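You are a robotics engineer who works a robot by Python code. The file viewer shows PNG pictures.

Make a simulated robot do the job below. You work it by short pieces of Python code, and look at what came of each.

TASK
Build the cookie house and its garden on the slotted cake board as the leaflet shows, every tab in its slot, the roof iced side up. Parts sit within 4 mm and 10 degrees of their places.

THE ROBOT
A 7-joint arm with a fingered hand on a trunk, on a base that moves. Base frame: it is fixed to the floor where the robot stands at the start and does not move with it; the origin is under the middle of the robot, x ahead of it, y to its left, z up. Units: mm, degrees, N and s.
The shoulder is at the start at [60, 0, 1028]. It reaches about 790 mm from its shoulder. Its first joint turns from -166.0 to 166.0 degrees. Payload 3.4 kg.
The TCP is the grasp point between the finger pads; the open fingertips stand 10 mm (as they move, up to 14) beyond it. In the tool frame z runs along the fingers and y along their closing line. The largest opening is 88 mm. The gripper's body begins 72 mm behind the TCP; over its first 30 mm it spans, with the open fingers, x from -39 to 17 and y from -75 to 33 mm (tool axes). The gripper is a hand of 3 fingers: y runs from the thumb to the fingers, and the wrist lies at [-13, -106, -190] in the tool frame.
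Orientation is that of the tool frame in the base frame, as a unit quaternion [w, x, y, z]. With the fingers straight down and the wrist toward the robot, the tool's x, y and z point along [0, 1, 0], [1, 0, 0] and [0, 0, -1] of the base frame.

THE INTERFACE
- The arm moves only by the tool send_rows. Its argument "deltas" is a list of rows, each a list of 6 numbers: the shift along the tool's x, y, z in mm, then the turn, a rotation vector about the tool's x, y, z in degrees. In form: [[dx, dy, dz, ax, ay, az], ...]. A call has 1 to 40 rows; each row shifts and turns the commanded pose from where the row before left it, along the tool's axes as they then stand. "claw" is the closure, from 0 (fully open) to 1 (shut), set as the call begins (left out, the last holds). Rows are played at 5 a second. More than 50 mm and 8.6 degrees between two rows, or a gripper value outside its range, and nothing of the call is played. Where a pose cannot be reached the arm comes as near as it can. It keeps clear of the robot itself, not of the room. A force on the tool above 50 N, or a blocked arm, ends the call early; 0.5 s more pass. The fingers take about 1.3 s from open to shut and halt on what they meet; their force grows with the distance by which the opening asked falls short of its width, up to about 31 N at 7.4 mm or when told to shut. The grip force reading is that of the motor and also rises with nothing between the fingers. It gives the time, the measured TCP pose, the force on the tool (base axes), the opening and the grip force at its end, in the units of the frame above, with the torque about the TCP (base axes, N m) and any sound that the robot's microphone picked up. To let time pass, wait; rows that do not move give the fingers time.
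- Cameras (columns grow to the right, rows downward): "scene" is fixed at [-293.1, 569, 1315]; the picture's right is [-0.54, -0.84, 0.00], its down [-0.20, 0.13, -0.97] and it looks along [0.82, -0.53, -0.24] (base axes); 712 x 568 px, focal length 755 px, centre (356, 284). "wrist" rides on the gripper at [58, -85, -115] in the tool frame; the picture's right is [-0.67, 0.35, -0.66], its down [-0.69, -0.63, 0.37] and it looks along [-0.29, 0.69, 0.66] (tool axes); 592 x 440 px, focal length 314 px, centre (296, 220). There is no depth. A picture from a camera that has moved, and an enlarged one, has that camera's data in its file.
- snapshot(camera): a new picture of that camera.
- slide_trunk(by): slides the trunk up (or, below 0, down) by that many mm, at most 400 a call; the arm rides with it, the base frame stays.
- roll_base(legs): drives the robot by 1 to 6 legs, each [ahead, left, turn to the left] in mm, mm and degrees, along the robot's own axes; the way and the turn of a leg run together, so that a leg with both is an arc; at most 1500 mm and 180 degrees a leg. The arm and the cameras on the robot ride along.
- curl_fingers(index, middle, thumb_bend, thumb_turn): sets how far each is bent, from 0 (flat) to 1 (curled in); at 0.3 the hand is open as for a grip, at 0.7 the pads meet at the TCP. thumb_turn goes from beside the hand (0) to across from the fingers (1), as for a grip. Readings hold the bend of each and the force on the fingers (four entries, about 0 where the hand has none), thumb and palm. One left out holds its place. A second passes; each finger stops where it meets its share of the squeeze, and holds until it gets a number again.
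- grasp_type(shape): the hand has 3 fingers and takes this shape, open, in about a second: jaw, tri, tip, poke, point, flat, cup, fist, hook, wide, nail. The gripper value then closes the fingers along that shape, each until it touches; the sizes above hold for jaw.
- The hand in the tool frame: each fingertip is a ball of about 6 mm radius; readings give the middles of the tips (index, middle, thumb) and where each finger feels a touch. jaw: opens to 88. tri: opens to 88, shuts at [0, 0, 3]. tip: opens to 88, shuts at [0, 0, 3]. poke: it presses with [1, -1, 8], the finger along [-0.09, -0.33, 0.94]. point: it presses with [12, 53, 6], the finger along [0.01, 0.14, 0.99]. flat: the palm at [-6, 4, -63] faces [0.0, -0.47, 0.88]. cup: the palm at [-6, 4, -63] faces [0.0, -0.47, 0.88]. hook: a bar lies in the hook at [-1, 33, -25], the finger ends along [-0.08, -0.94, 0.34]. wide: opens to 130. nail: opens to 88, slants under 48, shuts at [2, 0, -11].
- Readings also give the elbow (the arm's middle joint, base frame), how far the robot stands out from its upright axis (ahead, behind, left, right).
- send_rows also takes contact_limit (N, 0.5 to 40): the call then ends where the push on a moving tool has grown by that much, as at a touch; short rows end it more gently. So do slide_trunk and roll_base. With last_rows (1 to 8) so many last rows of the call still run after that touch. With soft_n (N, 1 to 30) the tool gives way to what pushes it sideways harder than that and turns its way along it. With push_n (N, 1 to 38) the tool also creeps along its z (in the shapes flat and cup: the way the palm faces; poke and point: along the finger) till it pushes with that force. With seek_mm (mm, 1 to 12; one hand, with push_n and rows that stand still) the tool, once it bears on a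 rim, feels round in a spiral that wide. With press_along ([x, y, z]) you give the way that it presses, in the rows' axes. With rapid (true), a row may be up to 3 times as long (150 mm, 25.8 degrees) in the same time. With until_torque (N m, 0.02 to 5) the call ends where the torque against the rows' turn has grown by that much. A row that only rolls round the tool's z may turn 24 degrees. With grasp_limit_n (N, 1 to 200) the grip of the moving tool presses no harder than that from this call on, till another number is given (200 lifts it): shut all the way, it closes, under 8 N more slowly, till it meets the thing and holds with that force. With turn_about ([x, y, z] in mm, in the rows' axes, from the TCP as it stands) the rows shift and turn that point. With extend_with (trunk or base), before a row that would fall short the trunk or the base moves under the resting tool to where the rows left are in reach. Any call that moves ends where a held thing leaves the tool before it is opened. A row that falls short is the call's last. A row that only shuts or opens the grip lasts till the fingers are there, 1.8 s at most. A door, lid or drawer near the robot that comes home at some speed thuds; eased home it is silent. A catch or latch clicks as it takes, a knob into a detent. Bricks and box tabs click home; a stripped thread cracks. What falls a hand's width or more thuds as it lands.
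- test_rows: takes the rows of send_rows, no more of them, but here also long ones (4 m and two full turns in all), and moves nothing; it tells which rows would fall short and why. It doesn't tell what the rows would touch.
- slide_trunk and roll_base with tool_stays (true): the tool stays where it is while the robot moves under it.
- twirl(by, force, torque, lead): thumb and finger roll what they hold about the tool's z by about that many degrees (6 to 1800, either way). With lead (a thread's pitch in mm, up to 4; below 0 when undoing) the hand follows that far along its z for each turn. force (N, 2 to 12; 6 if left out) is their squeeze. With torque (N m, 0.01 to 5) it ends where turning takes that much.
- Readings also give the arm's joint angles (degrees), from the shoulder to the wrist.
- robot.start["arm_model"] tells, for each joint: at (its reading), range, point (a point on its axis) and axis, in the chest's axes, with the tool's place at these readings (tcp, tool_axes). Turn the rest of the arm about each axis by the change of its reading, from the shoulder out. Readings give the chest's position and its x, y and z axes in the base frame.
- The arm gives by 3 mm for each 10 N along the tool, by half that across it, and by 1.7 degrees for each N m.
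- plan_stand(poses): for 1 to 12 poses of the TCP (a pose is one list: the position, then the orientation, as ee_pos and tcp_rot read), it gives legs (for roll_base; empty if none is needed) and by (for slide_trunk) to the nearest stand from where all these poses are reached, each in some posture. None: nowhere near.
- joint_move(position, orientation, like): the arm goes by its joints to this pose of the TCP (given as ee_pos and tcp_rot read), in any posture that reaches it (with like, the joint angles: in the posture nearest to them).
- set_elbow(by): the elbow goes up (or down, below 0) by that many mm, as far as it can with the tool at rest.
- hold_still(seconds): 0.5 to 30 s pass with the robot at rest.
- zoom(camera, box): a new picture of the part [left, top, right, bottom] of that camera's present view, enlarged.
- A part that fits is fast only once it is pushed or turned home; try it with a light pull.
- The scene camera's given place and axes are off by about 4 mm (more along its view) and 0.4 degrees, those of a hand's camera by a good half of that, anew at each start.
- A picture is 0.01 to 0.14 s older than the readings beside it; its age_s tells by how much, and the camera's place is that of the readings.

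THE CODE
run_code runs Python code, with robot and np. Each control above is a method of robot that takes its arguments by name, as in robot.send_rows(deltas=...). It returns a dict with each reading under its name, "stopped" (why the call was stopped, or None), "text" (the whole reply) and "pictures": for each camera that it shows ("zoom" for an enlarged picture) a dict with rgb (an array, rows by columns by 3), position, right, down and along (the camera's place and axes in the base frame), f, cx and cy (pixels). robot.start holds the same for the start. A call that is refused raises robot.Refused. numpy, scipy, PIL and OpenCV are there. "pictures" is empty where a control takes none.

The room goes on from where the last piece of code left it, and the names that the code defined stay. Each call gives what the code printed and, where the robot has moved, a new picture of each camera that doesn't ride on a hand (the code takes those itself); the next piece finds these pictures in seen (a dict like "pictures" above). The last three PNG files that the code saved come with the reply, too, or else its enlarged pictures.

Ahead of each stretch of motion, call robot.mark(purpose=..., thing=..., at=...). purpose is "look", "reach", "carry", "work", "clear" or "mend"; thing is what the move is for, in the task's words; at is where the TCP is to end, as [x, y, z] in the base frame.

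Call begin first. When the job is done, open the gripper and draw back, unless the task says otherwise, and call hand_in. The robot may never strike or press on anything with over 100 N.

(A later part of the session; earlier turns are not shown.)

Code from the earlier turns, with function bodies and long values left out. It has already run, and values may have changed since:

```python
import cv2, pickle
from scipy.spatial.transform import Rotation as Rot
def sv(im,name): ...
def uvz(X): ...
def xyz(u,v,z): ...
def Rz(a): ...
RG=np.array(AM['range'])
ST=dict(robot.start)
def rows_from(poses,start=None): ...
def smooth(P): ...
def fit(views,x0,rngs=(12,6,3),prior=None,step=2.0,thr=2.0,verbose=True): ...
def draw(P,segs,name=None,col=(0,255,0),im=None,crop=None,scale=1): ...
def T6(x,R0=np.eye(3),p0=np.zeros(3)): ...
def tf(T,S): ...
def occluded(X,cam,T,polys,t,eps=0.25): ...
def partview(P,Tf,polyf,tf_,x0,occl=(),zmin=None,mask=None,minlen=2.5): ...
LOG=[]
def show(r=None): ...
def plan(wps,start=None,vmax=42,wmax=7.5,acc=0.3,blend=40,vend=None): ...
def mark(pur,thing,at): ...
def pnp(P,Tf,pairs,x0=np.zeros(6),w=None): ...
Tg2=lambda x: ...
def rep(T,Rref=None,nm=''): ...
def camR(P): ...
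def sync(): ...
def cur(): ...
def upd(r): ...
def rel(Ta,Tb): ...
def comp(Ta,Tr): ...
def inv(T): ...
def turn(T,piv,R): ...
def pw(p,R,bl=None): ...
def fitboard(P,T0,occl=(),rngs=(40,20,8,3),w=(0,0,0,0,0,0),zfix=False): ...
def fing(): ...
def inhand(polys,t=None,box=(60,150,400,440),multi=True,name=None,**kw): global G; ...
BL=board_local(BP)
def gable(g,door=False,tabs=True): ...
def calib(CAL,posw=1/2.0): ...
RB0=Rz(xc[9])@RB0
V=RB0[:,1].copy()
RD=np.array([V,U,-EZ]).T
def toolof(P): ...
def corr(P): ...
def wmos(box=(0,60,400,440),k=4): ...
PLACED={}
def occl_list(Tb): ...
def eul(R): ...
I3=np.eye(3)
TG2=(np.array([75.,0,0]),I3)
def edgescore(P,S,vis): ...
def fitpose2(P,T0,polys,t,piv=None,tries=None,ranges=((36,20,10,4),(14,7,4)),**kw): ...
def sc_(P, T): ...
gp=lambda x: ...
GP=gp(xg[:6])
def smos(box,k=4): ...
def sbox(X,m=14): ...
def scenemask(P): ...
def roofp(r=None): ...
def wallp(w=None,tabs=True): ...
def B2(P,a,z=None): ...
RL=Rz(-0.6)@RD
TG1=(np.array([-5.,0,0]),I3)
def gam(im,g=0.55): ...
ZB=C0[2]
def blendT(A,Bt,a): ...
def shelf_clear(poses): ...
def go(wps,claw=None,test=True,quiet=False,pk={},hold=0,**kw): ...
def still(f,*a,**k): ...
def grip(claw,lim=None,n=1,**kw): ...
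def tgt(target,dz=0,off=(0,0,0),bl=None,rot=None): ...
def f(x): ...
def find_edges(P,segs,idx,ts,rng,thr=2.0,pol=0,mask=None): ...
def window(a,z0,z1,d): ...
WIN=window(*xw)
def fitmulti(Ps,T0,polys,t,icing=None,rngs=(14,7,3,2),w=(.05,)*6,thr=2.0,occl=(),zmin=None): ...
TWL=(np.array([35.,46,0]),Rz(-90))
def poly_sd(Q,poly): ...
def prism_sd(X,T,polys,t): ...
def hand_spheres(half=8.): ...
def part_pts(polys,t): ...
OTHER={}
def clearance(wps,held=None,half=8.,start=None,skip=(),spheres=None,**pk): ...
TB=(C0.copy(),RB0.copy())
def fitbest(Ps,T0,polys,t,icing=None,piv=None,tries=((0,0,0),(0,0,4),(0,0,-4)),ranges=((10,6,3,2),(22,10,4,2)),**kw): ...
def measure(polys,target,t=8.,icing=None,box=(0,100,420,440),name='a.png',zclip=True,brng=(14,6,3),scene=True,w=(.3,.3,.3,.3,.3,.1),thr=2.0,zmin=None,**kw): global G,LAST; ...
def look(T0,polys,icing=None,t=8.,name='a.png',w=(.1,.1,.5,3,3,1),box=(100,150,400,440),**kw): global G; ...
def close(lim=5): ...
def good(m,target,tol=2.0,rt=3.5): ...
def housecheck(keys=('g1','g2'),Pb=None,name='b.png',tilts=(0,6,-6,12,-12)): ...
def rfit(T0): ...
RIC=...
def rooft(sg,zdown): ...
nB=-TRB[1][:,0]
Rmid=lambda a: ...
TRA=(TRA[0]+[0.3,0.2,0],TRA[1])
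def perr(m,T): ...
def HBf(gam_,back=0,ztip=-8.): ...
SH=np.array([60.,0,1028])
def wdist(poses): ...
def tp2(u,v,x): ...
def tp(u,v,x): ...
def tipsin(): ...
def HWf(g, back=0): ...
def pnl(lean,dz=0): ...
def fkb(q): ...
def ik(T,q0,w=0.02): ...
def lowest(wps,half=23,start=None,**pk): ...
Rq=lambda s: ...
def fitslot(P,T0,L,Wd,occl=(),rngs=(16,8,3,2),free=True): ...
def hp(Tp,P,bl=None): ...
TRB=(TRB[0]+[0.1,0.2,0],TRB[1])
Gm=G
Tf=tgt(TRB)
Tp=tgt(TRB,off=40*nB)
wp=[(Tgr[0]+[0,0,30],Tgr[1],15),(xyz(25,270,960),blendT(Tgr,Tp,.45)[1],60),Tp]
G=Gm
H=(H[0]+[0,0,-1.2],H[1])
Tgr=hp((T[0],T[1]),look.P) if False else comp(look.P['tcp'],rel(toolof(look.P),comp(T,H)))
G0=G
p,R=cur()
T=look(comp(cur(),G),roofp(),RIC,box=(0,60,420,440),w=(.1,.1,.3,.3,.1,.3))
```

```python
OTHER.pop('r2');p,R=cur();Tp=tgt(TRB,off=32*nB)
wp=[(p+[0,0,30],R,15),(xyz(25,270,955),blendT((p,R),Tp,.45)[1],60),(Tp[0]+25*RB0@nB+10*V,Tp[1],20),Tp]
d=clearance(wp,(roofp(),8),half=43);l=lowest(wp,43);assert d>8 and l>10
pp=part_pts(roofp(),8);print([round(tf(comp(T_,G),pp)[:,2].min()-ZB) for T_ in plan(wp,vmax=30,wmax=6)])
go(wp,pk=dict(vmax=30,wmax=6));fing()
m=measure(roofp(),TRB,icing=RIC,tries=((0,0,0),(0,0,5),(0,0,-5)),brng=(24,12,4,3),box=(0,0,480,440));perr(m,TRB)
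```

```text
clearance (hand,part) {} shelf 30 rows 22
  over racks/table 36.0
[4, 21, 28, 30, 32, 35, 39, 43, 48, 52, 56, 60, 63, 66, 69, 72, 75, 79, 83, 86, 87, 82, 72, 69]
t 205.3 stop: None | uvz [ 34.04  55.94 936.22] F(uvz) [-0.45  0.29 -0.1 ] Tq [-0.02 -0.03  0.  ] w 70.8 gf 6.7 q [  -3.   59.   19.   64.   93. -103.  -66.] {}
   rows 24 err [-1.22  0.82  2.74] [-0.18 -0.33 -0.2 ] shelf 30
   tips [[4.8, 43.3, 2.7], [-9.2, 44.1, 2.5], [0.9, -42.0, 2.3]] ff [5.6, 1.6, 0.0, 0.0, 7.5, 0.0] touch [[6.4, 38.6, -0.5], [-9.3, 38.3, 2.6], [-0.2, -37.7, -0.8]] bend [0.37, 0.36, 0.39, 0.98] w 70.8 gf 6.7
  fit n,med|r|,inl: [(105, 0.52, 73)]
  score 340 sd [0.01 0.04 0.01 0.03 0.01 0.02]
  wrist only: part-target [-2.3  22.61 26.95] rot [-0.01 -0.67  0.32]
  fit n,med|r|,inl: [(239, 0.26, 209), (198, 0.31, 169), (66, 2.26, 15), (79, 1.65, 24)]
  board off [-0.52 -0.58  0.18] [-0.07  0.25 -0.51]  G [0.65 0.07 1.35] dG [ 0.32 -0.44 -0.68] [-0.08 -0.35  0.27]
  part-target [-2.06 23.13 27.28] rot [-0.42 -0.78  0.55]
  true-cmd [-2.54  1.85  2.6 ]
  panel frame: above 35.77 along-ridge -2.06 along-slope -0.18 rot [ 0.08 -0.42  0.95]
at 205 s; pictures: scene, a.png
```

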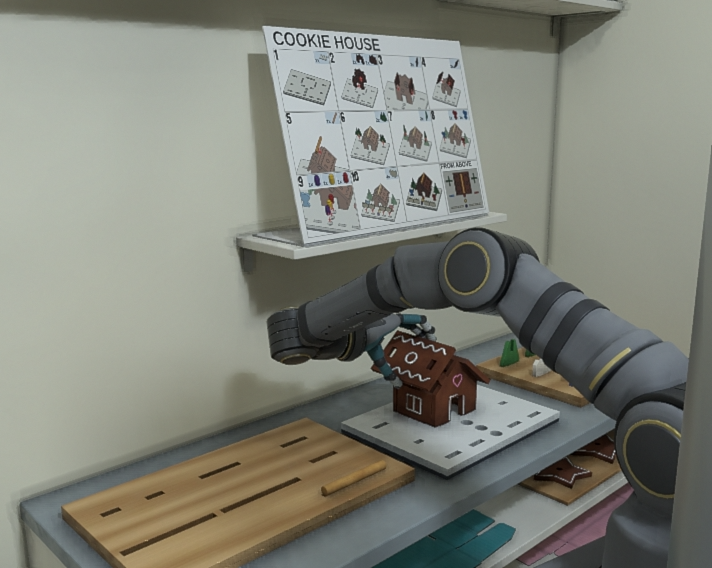

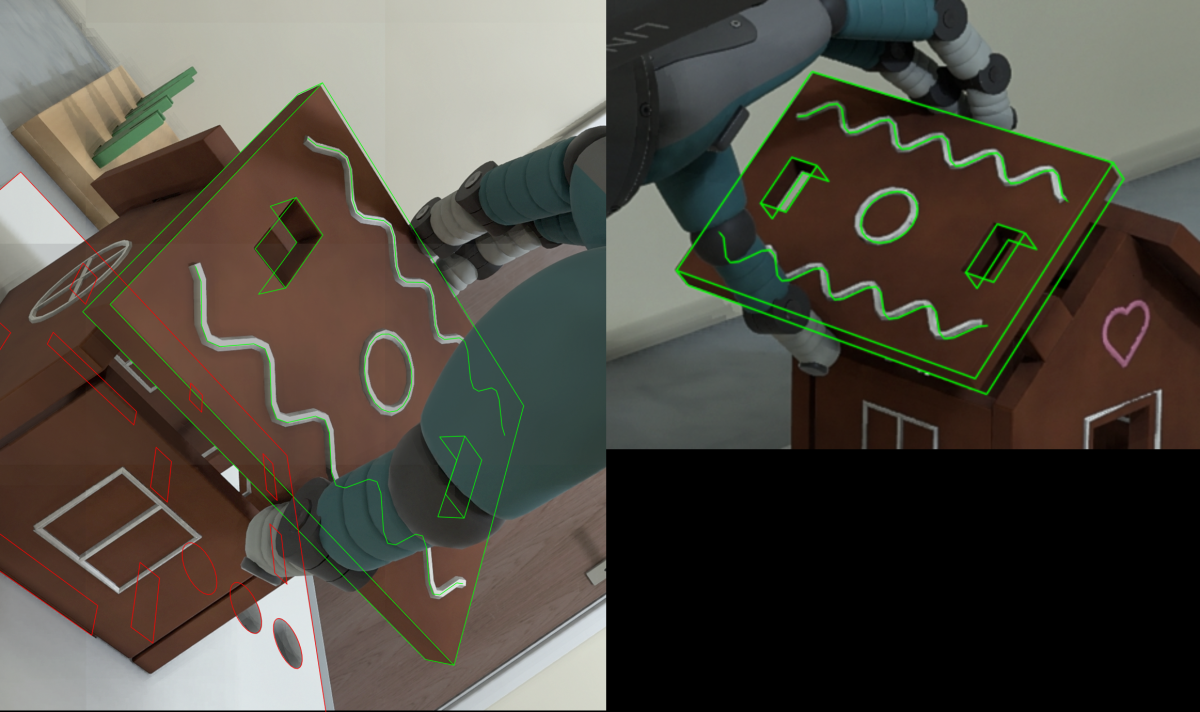

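```python
def scenefit(polys,target,icing=None,t=8.,name='b.png',w=(.1,.1,.1,.1,.1,.1),T0=None,zmin=None):
    T0=T0 or comp(cur(),G);S=smos(sbox(tf(T0,part_pts(polys,t)),30),6);S['mask']=scenemask(S)
    T=fitbest([S],T0,polys,t,icing,tries=((0,0,0),),w=w,occl=occl_list(TB),zmin=zmin);Tr=rel(TB,T)
    print('  scene only: part-target',Tr[0]-target[0],'rot',eul(Tr[1]@target[1].T))
    if name: draw(S,fitmulti.segs[0],name)
    scenefit.S=S;return dict(Tr=Tr,T=T)
ms=scenefit(roofp(),TRB,RIC);perr(ms,TRB)
PLACED['rb']=(ms['Tr'],roofp(),8.);hc=housecheck(('g1','g2','ra'),tilts=(0,),name='a.png');PLACED.pop('rb')
P=m['P'];Tw_=fitbest([P],comp(toolof(P),G),roofp(),8,RIC,tries=((0,0,0),));G=rel(toolof(P),Tw_);print(G[0]);perr(dict(Tr=rel(TB,Tw_)),TRB)
```

```text
score 303 sd [0.54 0.41 0.24 0.07 0.04 0.06]
  scene only: part-target [-3.97 26.53 28.9 ] rot [ 0.06 -0.18 -0.75]
  panel frame: above 39.19 along-ridge -3.97 along-slope -1.75 rot [ 0.69  0.06 -0.35]
  score 196 sd [0.29 0.25 0.14 0.06 0.07 0.04]
g1 [-4.39  0.75 -0.6 ] [ 0.19 -0.22 -0.12]
  score 59 sd [0.54 0.31 0.23 0.35 0.59 0.48]
g2 [74.1  -0.11 -0.04] [-0.01 -0.26 -2.29]
  score 156 sd [0.28 0.28 0.17 0.05 0.18 0.15]
ra [ 34.67 -32.38  71.58] [-0.13 -0.2  -0.14]
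  score 332 sd [0.01 0.04 0.01 0.03 0.01 0.02]
[0.55 0.26 1.99]
  panel frame: above 34.65 along-ridge -1.90 along-slope 0.57 rot [ 0.41 -0.07  0.2 ]
at 205 s; pictures: b.png, a.png
```

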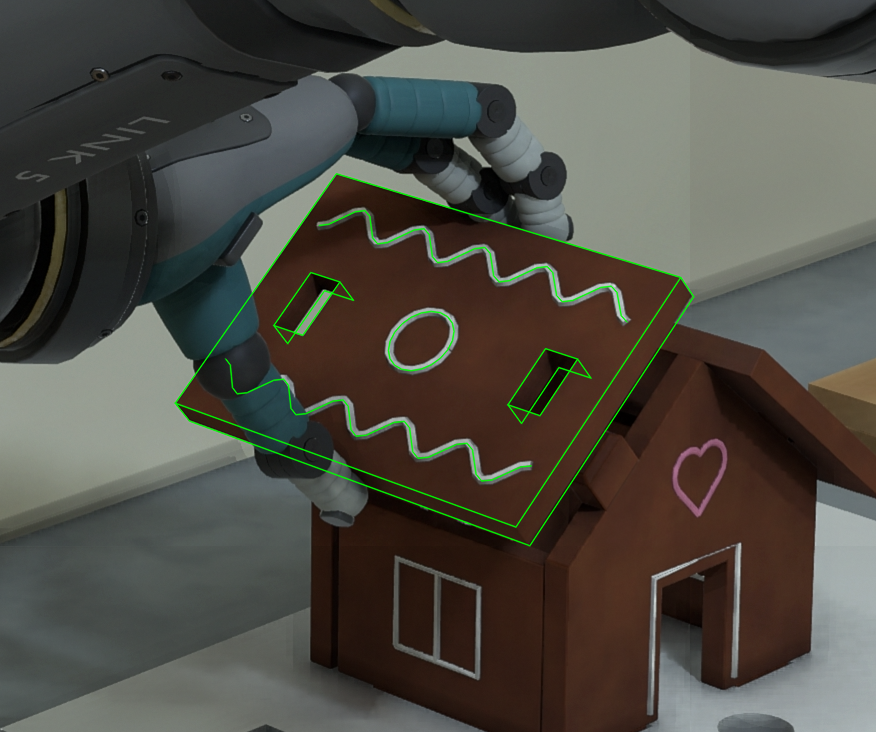

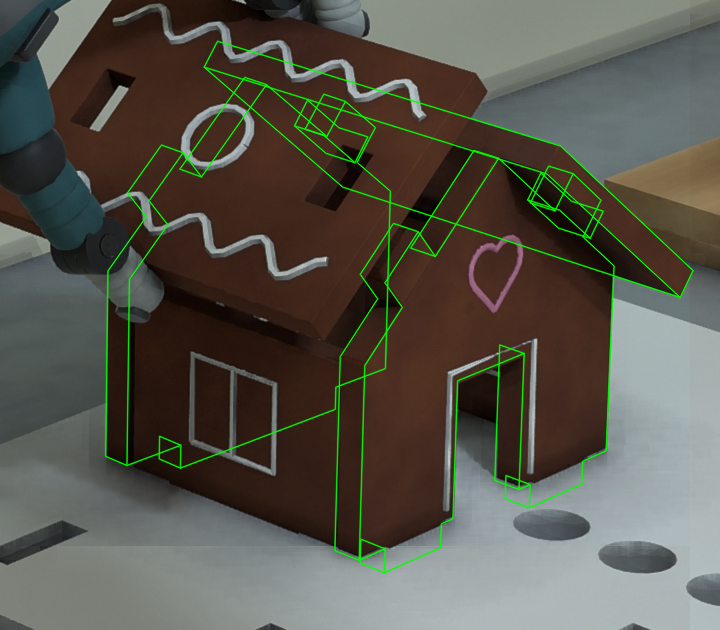

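```python
PLACED['wl']=((TWL[0]+[-.1,.4,0],Rz(.4)@TWL[1]),wallp(),8.)
PLACED['g1']=((TG1[0]+[.15,.1,0],I3),gable(GP,True),8.);PLACED['g2']=((TG2[0]+[.2,.2,0],I3),gable(GP),8.)
PLACED['ra']=((np.array([34.8,-32.5,71.6]),TRA[1]),roofp(),8.)
ICE={'wl':WIN,'wr':WIN,'ra':RIC,'rb':RIC}
def movecam(P,x):
    Q=dict(P);dR=Rot.from_rotvec(np.radians(x[3:6])).as_matrix();c=P['tool'][0]
    Q['position']=c+dR@(P['position']-c)+x[:3]
    for k in('right','down','along'):Q[k]=dR@P[k]
    Q['tool']=(c+x[:3],dR@P['tool'][1]);return Q
def jointmeasure(polys,target,icing=None,t=8.,box=(0,0,480,440),keys=None,name='a.png',zmin=None,scene=True,P=None,w=.05,thr=2.5,**kw):
    global G,LAST
    P=P or wmos(box);smooth(P);find_edges(P,WIN,np.array([0]),np.array([.5]),2,pol='ridge');Tt=toolof(P);zm=ZB+1.5 if zmin is None else zmin
    T0=fitbest([P],comp(Tt,G),polys,t,icing,piv=Tt[0],occl=occl_list(TB),zmin=zm,w=(.3,.3,.3,.3,.3,.1),**kw)
    Pf=lambda x:movecam(P,x[:6]);Tf=lambda x:T6(x[6:],T0[1],T0[0]);x=np.zeros(12)
    if scene: S=smos(sbox(tf(T0,part_pts(polys,t)),20),6);S['mask']=scenemask(S)
    for rg in((14,8),(4,2)):
        T1=Tf(x);Pc=Pf(x);held=[(T1,polys,t)];oc=occl_list(TB)
        def vis(X,Pq):
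            ok=np.ones(len(X),bool)
            for o in held+oc:
                for d in ([0,0,0],[1.5,0,0],[-1.5,0,0],[0,1.5,0],[0,-1.5,0]): ok&=~occluded(X+d,Pq['position'],*o)
            return ok
        SB=tf(TB,BL);vs=[dict(P=Pf,segs=lambda x:SB,pol=1,vis=vis,mask=P['mask'])]
        for k in (keys or []):
            Tk,pl,tk=PLACED[k];Tk=comp(TB,Tk);ok_=[(comp(TB,a),b,c) for kk,(a,b,c) in PLACED.items() if kk!=k]
            v=partview(Pc,lambda x:Tk,lambda x:pl,lambda x:tk,x,occl=held+ok_,zmin=ZB+2,mask=P['mask']);Sg=v['segs'](x)
            vs.append(dict(v,P=Pf,segs=lambda x,Sg=Sg:Sg))
            if k in ICE and (((Pc['position']-Tk[0])@Tk[1])[0]<0):
                Si=tf(Tk,ICE[k]);vs.append(dict(P=Pf,segs=lambda x,Si=Si:Si,pol='ridge',margin=2,vis=v['vis'],mask=P['mask']))
        nb=len(vs)
        for Q,Qf in [(Pc,Pf)]+([(S,S)] if scene else []):
            v=partview(Q,Tf,lambda x:polys,lambda x:t,x,occl=oc,zmin=zm,mask=Q['mask']);v['P']=Qf;vs.append(v)
            if icing is not None: vs.append(dict(P=Qf,segs=lambda x:tf(Tf(x),icing),pol='ridge',margin=2,vis=v['vis'],mask=Q['mask']))
        x=fit(vs,x,rg,thr=thr,step=1.5,prior=lambda x:np.r_[x[:3]*1.0,x[3:6]*8,x[6:]*w],verbose=rg[0]==4)
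    T=Tf(x);Pc=Pf(x);Tv=Pc['tool'];Tr=rel(TB,T);G2=rel(Tv,T)
    print('  cam corr',RB0.T@x[:3],RB0.T@x[3:6],' G',G2[0],'dG',G2[0]-G[0],eul(G[1].T@G2[1]));G=G2
    print('  part-target',Tr[0]-target[0],'rot',eul(Tr[1]@target[1].T))
    if name:
        im=draw(Pc,np.concatenate([v['segs'](x) for v in vs[:nb]]),col=(255,0,0),im=gam(P['rgb'].astype(float),.75));im=draw(Pc,np.concatenate([v['segs'](x) for v in vs[nb:] if v['P'] is Pf]),im=im)
        f=min(1,900/im.shape[0]);im=cv2.resize(im,None,fx=f,fy=f,interpolation=cv2.INTER_AREA)
        if scene:
            s=draw(S,np.concatenate([v['segs'](x) for v in vs[nb:] if v['P'] is S]))[:im.shape[0]];im=np.hstack([im,np.pad(s,((0,im.shape[0]-s.shape[0]),(0,0),(0,0)))])
        sv(im,name)
    LAST=dict(P=P,Pb=Pc,T=T,Tr=Tr,Tv=Tv);pr=ST.get('prior')
    if pr is not None: print('  true-cmd',RB0.T@(Tv[0]-pr[0]))
    ST['est']=Tv if pr is None else blendT(pr,Tv,0.55);return LAST
m=jointmeasure(roofp(),TRB,RIC,keys=('wl','g2','g1','ra'),tries=((0,0,0),));perr(m,TRB)
```

```text
score 336 sd [0.01 0.04 0.01 0.03 0.01 0.02]
  fit n,med|r|,inl: [(123, 0.07, 123), (56, 0.74, 32), (73, 0.48, 57), (45, 0.28, 42), (16, 1.19, 3), (116, 0.42, 108), (203, 0.25, 193), (67, 3.18, 15), (206, 0.63, 142), (81, 1.14, 37)]
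  cam corr [ 1.78  0.91 -0.04] [ 0.01  0.07 -0.03]  G [0.5  0.44 2.13] dG [-0.04  0.18  0.14] [-0.02 -0.14 -0.12]
  part-target [-0.19 22.53 26.88] rot [-0.21 -0.24 -0.28]
  true-cmd [-0.33  2.    2.52]
  panel frame: above 35.07 along-ridge -0.19 along-slope 0.02 rot [ 0.37 -0.21  0.  ]
at 205 s; pictures: a.png
```

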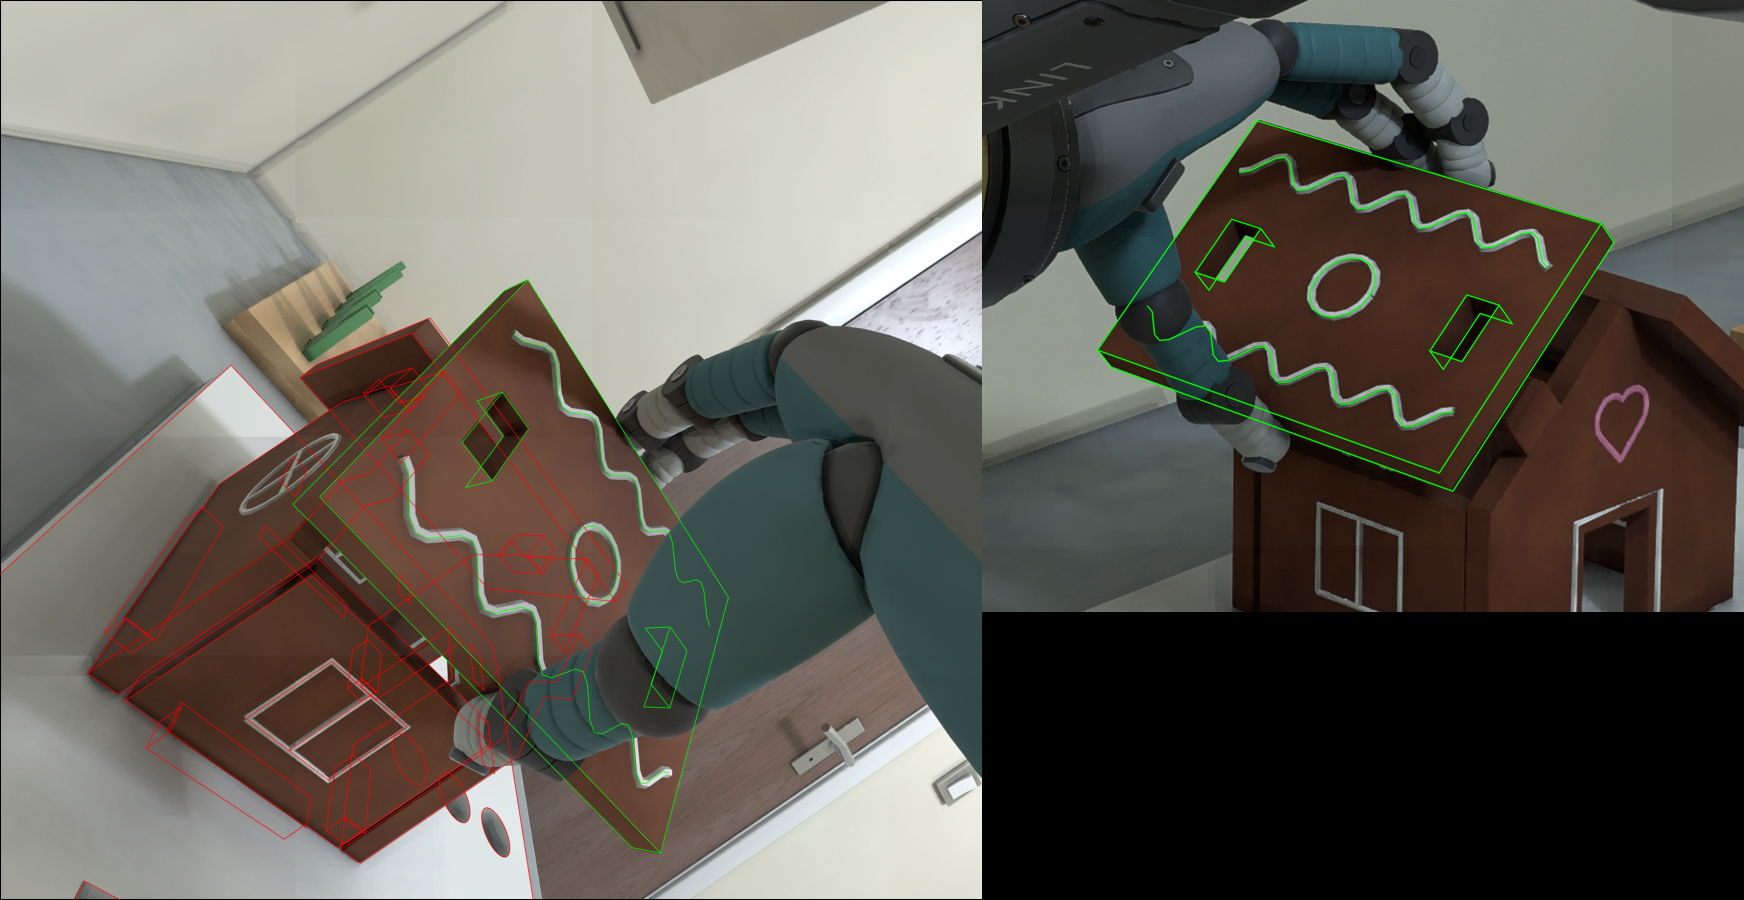

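```python
go([tgt(TRB,off=18*nB)],pk=dict(vmax=6,wmax=3),contact_limit=2.5);fing()
m=jointmeasure(roofp(),TRB,RIC,keys=('wl','g2','g1','ra'),tries=((0,0,0),),name=None);e=perr(m,TRB)
if abs(e[1])<1.8 and abs(e[2])<1.5:
    go([tgt(TRB,off=16*nB,bl=1),tgt(TRB,off=1.5*nB)],pk=dict(vmax=2.5,wmax=2),contact_limit=2.2);fing()
    m=jointmeasure(roofp(),TRB,RIC,keys=('wl','g2','g1','ra'),tries=((0,0,0),));e=perr(m,TRB)
```

```text
t 206.6 stop: None | uvz [ 33.83  45.25 924.02] F(uvz) [ 0.67  0.28 -0.3 ] Tq [0.01 0.02 0.02] w 70.8 gf 6.6 q [  -2.   60.   19.   64.   93. -102.  -65.] {}
   rows 5 err [-1.29 -0.91  1.1 ] [-0.27 -0.38 -0.21] shelf 39
   tips [[4.8, 43.3, 2.7], [-9.2, 44.1, 2.5], [0.9, -42.0, 2.3]] ff [5.6, 1.6, 0.0, 0.0, 7.5, 0.0] touch [[5.9, 38.9, 0.3], [-8.1, 38.7, 2.9], [-0.1, -37.9, 0.1]] bend [0.37, 0.36, 0.39, 0.98] w 70.8 gf 6.6
  score 365 sd [0.01 0.04 0.01 0.03 0.01 0.02]
  fit n,med|r|,inl: [(109, 0.07, 106), (24, 0.56, 17), (73, 0.87, 39), (47, 0.2, 45), (14, 0.39, 14), (115, 0.58, 95), (210, 0.21, 207), (69, 3.35, 16), (196, 0.53, 140), (80, 1.09, 36)]
  cam corr [-0.09  1.08 -1.  ] [ 0.09  0.1  -0.07]  G [0.52 0.35 2.08] dG [ 0.02 -0.09 -0.05] [0.04 0.07 0.05]
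  part-target [-0.94 12.53 14.68] rot [-0.09 -0.4  -0.27]
  true-cmd [-0.97  0.86  0.91]
  panel frame: above 19.30 along-ridge -0.94 along-slope -0.16 rot [ 0.46 -0.09  0.13]
   EXTRA {'stopped in row 9': "the force on the tool changed by as much as was asked; the commanded pose now lies on the row's line, as far along as the tool got"}
   TEXT stopped in row 9: the force on the tool changed by as much as was asked; the commanded pose now lies on the row's line, as far along as the tool got
t 209.0 stop: stopped in row 9: the force on the tool changed by as much as was asked; the commanded pose now lies on the row's line, as far along as the tool got | uvz [ 34.26  36.03 914.06] F(uvz) [-0.26  0.25  1.3 ] Tq [-0.04  0.03 -0.01] w 70.3 gf 6.3 q [  -1.   61.   18.   64.   92. -100.  -65.] {}
   rows 9 err [-0.83  0.57  3.76] [ 0.04 -0.04  0.48] shelf 49
   tips [[6.0, 42.6, 3.1], [-9.0, 43.2, 3.1], [0.6, -43.5, 2.2]] ff [6.1, 1.7, 0.0, 0.0, 7.4, 0.0] touch [[4.1, 40.6, 2.3], [-9.3, 38.8, 3.5], [0.1, -38.2, -0.6]] bend [0.37, 0.36, 0.39, 0.99] w 70.3 gf 6.3
  score 352 sd [0.01 0.04 0.01 0.03 0.01 0.02]
  fit n,med|r|,inl: [(107, 0.14, 102), (21, 0.39, 17), (60, 1.15, 28), (13, 0.93, 7), (3, 1.85, 1), (31, 3.27, 2), (169, 0.45, 119), (64, 2.97, 11), (123, 0.98, 62), (80, 0.29, 72)]
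  cam corr [ 1.    0.12 -1.83] [-0.1   0.95 -0.07]  G [ 0.19 -0.85  1.05] dG [-0.33 -1.2  -1.03] [0.25 0.73 1.1 ]
  part-target [-0.08  3.1   4.29] rot [ 0.7  -0.13  0.81]
  panel frame: above 5.28 along-ridge -0.08 along-slope 0.38 rot [-0.54  0.7   0.62]
at 209 s; pictures: scene, a.png
```

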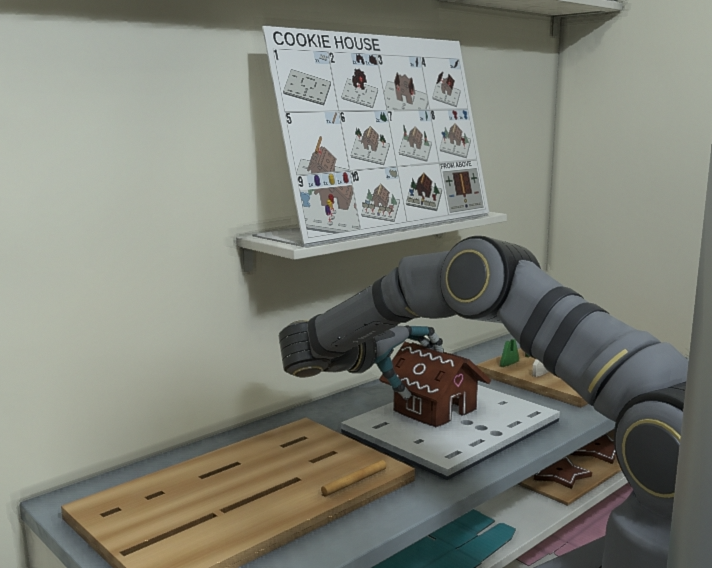

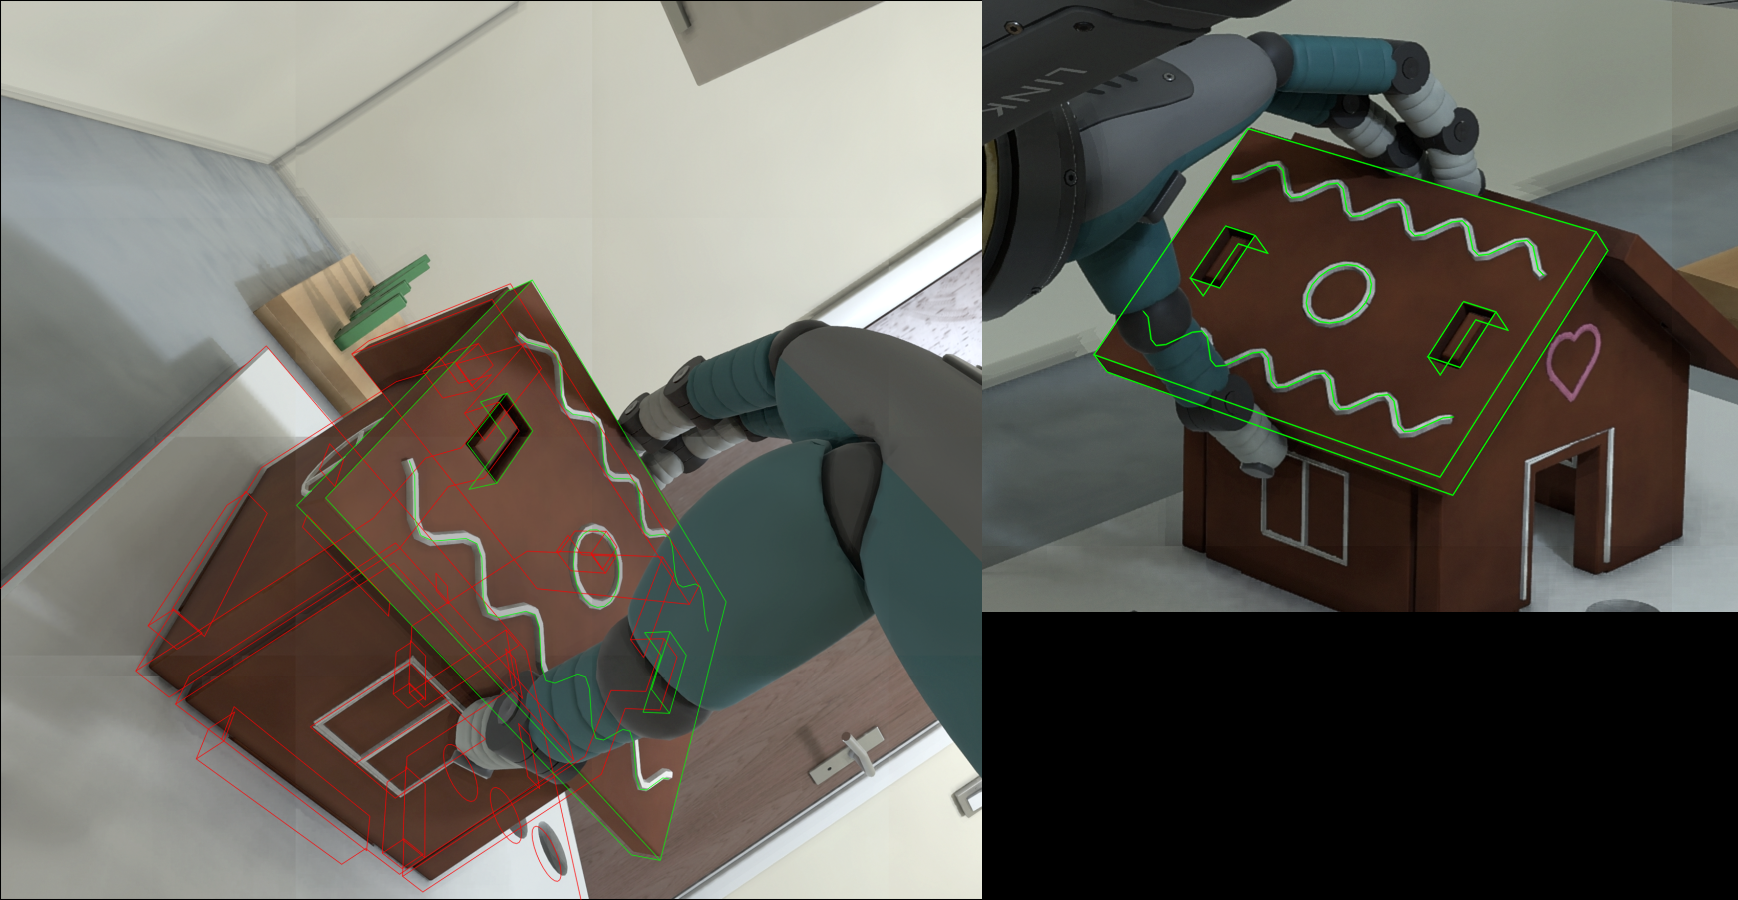

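```python
import inspect
show();fing()
r=robot.snapshot(camera='wrist');sv(r['pictures']['wrist']['rgb'],'a.png')
S=smos([360,300,510,445],6);sv(S['rgb'],'b.png')
r=robot.snapshot(camera='scene');sv(r['pictures']['scene']['rgb'],'c.png')
```

```text
t 209.0 stop: stopped in row 9: the force on the tool changed by as much as was asked; the commanded pose now lies on the row's line, as far along as the tool got | uvz [ 35.11  35.98 913.39] F(uvz) [-0.26  0.25  1.3 ] Tq [-0.04  0.03 -0.01] w 70.3 gf 6.3 q [  -1.   61.   18.   64.   92. -100.  -65.] {}
   tips [[6.0, 42.6, 3.1], [-9.0, 43.2, 3.1], [0.6, -43.5, 2.2]] ff [6.1, 1.7, 0.0, 0.0, 7.4, 0.0] touch [[4.1, 40.6, 2.3], [-9.3, 38.8, 3.5], [0.1, -38.2, -0.6]] bend [0.37, 0.36, 0.39, 0.99] w 70.3 gf 6.3
at 209 s; pictures: a.png, b.png, c.png
```

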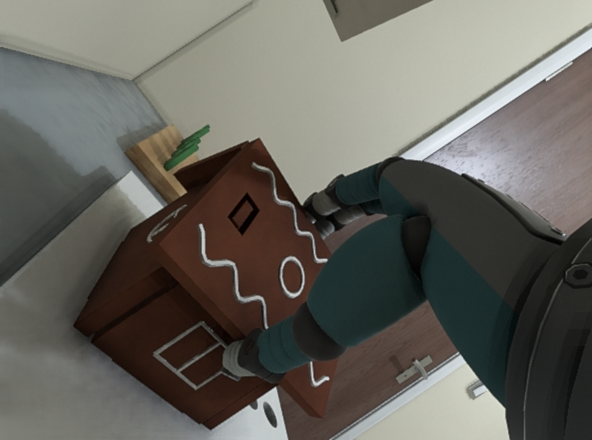

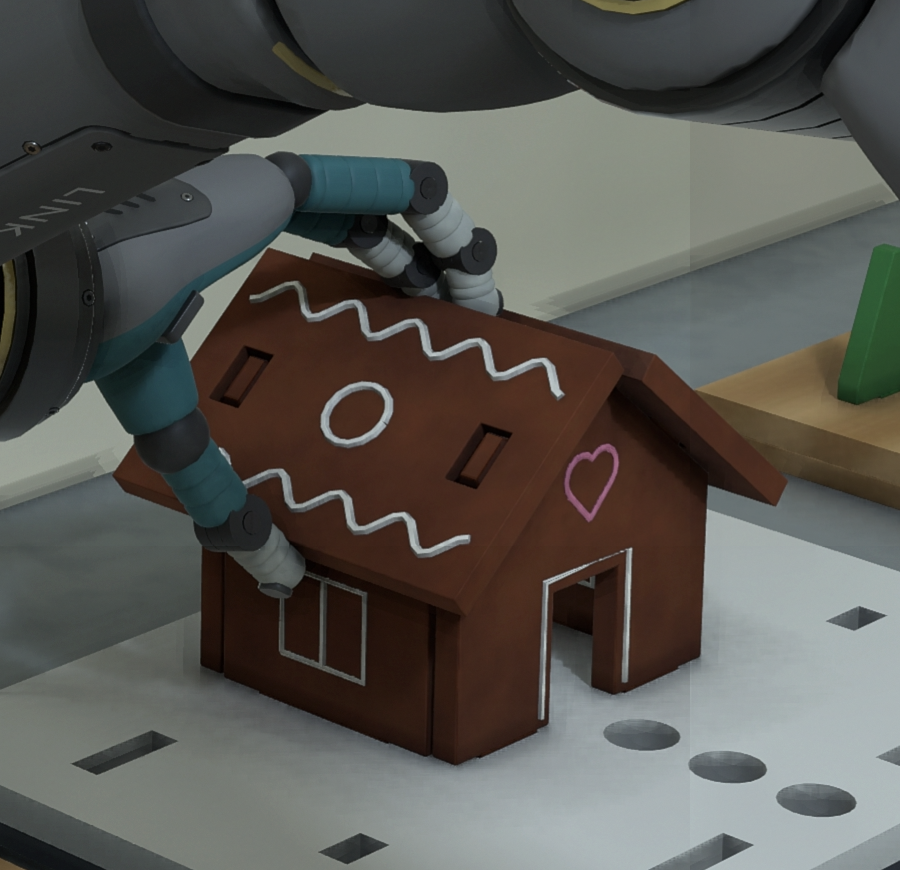

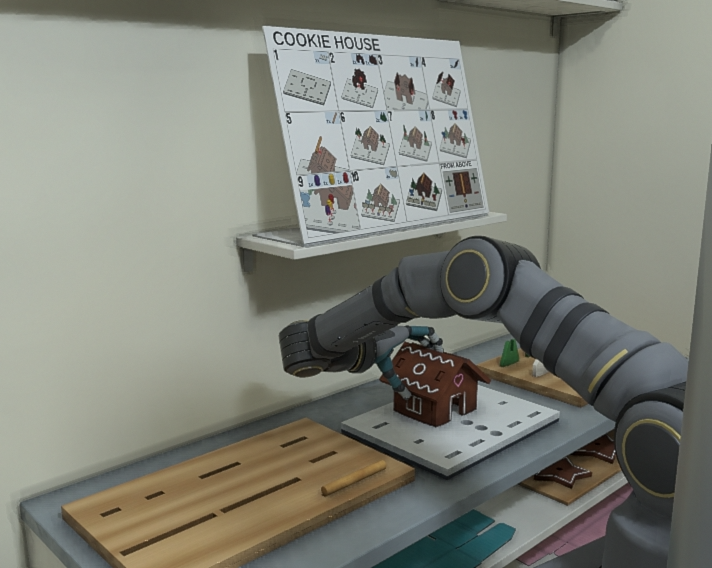

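```python
p,R=cur();mark('clear','left roof panel',p+RB0@nB*35)
grip(0.08)
still(robot.hold_still,seconds=0.5);show();fing()
res=scenefit(roofp(),TRB,icing=None,T0=comp(TB,TRB),name='b.png')
r=robot.snapshot(camera='wrist');sv(r['pictures']['wrist']['rgb'],'a.png')
```

```text
t 210.4 stop: None | uvz [ 34.97  35.95 913.52] F(uvz) [-0.22  0.96  1.  ] Tq [ 0.04 -0.03 -0.02] w 77.9 gf 0.0 q [  -1.   61.   18.   64.   92. -100.  -65.] {}
   tips [[5.5, 46.1, 3.4], [-9.0, 45.8, 2.8], [0.0, -46.9, 2.0]] ff [0.0, 0.1, 0.0, 0.1, 0.1, 0.1] touch None bend [0.34, 0.33, 0.35, 0.98] w 77.9 gf 0.0
t 210.9 stop: None | uvz [ 34.86  35.93 913.63] F(uvz) [ 0.39 -0.08  0.2 ] Tq [-0.02  0.   -0.04] w 77.2 gf 0.1 q [  -1.   61.   18.   64.   92. -100.  -65.] {}
   tips [[4.9, 47.0, 2.9], [-9.0, 45.8, 2.8], [0.0, -46.9, 2.0]] ff [0.0, 0.0, 0.1, 0.0, 0.0, 0.0] touch None bend [0.34, 0.33, 0.36, 0.98] w 77.2 gf 0.1
  score 209 sd [0.54 0.44 0.25 0.07 0.05 0.07]
  scene only: part-target [-3.31  3.69  1.34] rot [-0.45  0.41 -0.93]
at 211 s; pictures: scene, b.png, a.png
```

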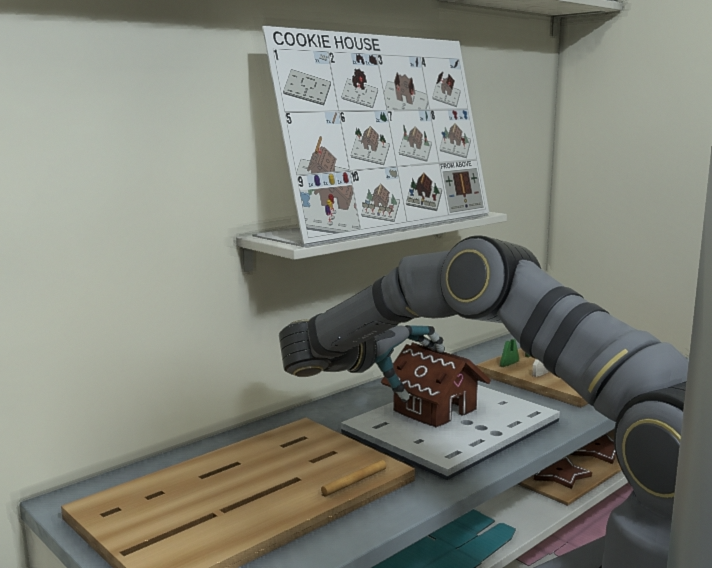

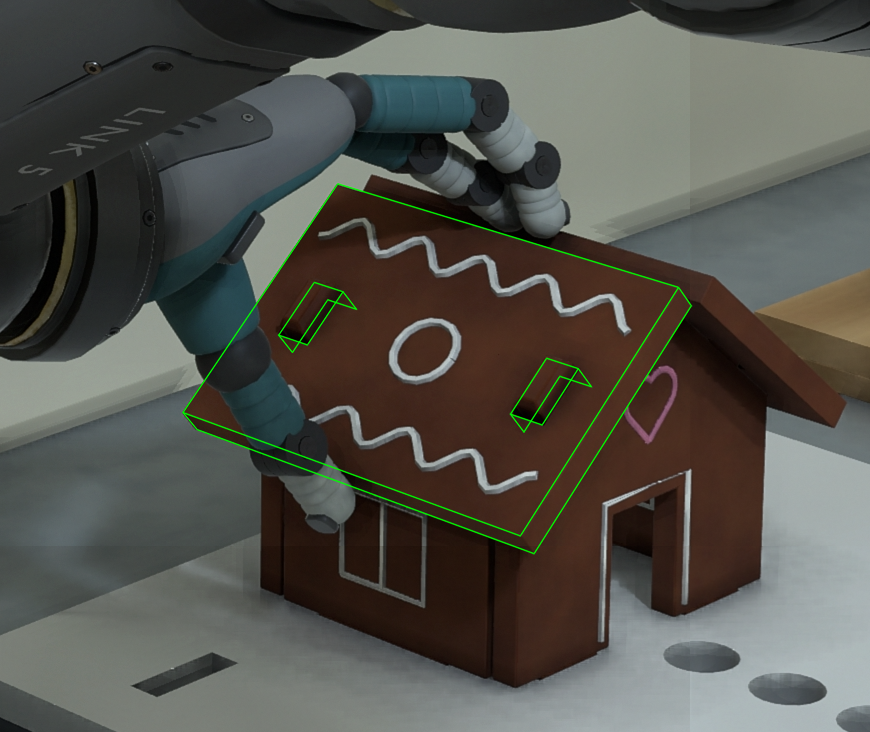

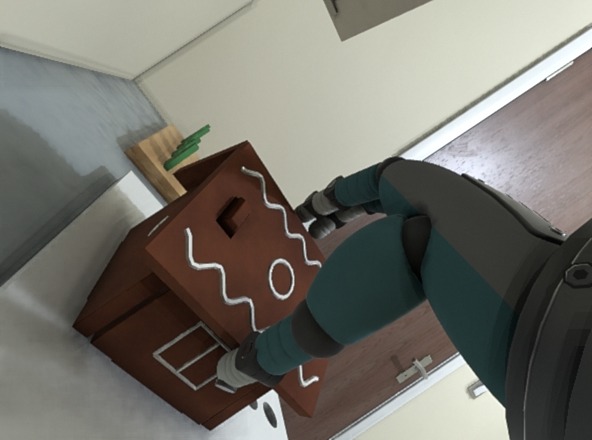

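```python
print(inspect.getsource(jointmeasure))
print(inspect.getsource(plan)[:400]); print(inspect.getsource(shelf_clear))
print(RG); print('SH',SH,'RD',RB0.T@RD,'RL',RB0.T@RL)
last=None
for l in LOG:
    if 'joint angles' in l:
        q=np.array(l['joint angles'])
        if last is None or np.abs(q-last).max()>25:
            Rq=Rot.from_quat(np.roll(l['tcp_rot'],-1)).as_matrix()
            print(l['clock'],uvz(np.array(l['ee_pos'])).round(0),'y',(RB0.T@Rq[:,1]).round(2),'z',(RB0.T@Rq[:,2]).round(2),q.round(0),'elb',np.round(l['elbow']),l['trunk travel left (down, up)']);last=q
```

```text
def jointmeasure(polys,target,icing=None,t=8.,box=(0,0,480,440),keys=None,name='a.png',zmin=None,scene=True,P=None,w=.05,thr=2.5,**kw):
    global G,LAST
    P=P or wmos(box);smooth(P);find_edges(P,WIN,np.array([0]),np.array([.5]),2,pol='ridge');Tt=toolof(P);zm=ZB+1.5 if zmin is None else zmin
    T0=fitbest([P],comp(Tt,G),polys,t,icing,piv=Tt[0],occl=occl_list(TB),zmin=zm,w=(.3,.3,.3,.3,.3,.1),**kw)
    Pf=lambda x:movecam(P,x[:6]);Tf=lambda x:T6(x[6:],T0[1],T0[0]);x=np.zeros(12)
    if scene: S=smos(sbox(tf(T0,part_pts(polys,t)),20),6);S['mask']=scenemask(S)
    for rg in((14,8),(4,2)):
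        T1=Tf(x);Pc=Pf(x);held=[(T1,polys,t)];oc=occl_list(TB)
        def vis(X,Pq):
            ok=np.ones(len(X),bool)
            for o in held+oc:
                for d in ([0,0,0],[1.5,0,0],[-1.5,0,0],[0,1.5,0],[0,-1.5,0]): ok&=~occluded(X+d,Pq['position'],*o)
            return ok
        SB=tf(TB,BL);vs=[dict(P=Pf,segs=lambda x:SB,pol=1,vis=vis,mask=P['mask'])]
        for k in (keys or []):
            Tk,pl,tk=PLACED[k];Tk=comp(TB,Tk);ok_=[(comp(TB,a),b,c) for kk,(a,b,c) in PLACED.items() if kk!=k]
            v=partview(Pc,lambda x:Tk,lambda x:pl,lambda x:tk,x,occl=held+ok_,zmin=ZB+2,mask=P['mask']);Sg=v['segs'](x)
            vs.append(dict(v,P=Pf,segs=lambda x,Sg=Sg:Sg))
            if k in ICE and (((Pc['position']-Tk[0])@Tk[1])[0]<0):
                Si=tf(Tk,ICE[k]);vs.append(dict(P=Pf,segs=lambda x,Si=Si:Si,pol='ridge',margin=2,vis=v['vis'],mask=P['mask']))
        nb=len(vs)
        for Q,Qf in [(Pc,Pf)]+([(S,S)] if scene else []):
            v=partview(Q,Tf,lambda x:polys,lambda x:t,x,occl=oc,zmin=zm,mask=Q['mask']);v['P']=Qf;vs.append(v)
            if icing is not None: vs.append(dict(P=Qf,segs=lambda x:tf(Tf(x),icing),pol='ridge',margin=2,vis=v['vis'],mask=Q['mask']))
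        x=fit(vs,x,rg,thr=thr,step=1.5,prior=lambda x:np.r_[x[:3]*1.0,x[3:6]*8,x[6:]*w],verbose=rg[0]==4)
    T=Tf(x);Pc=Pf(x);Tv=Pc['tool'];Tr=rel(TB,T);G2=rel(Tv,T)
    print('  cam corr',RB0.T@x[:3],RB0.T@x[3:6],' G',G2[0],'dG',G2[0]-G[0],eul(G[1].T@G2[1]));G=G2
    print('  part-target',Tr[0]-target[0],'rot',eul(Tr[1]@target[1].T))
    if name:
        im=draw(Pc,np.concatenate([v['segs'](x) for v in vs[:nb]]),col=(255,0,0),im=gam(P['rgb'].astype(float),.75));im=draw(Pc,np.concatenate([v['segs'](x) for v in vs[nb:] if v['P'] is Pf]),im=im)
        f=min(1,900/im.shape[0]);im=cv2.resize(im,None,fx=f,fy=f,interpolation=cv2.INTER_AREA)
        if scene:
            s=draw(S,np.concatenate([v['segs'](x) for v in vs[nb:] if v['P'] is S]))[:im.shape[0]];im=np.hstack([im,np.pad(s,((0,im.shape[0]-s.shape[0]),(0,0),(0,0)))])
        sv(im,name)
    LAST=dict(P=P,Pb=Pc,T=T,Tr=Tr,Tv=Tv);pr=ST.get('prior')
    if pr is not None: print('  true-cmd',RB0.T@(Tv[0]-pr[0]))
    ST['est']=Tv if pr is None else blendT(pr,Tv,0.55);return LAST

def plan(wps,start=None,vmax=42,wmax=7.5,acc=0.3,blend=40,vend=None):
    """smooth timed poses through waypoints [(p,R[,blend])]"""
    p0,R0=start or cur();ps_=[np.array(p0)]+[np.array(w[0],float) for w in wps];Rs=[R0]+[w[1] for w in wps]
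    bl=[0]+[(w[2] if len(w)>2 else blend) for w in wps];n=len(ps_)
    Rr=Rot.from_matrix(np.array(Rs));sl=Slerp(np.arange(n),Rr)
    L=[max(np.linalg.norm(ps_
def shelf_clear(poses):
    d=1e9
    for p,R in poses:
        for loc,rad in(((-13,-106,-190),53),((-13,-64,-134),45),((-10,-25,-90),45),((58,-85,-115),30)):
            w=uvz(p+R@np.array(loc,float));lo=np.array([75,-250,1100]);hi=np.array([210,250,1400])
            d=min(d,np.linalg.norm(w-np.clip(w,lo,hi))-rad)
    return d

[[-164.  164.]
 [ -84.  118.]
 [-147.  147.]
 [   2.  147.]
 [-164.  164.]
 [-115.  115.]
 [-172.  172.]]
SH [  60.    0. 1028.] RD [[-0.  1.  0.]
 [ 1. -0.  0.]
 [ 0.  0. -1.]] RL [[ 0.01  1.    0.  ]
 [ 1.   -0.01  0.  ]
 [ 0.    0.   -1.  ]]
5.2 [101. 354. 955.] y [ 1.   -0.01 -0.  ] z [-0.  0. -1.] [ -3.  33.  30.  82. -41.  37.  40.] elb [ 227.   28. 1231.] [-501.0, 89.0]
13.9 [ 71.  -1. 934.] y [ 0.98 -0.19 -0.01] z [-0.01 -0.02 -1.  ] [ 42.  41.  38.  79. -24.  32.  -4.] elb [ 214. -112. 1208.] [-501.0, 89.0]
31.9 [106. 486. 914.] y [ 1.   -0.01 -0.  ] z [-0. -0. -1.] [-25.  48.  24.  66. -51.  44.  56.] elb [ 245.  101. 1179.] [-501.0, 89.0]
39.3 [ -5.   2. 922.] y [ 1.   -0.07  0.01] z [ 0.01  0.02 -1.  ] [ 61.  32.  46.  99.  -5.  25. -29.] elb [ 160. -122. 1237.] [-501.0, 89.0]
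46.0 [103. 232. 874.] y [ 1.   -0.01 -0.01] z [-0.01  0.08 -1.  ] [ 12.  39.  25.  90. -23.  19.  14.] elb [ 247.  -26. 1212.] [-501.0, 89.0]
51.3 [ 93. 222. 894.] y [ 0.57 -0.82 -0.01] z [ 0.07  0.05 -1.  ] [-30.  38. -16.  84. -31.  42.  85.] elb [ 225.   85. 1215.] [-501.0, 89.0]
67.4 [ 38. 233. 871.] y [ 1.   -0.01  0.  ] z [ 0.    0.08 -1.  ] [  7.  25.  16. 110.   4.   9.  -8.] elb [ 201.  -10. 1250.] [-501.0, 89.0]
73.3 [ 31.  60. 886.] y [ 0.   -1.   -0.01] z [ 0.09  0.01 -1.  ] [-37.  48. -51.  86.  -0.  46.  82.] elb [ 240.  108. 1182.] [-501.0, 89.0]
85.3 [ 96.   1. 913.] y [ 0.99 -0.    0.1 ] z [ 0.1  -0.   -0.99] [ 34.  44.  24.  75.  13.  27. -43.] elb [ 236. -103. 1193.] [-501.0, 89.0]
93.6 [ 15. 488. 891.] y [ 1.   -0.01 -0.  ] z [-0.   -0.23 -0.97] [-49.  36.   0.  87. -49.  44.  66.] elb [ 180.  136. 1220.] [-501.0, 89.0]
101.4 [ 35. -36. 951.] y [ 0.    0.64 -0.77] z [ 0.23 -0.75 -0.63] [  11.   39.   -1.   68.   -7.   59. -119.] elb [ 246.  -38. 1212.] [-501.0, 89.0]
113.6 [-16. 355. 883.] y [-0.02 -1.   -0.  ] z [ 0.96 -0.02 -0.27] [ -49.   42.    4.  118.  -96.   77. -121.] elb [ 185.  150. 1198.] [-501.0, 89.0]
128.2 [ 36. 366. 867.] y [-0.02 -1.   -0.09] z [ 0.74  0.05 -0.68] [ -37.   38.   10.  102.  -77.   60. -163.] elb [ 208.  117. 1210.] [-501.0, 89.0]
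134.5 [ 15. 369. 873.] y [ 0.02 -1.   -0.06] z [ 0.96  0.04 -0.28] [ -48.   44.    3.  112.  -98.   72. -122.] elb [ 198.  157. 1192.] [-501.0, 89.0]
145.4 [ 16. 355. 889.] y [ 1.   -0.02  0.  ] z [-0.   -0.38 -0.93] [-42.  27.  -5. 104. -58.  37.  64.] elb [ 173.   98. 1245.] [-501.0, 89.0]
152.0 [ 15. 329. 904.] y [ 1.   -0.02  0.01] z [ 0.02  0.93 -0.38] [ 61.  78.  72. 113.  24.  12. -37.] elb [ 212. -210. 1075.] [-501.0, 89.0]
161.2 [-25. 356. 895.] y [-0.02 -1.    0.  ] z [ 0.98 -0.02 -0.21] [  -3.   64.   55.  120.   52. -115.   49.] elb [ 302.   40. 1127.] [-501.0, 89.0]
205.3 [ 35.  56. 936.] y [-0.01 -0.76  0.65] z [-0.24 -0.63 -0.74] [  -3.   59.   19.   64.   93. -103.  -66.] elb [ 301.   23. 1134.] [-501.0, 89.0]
at 211 s; pictures: none, as the robot has not moved
```

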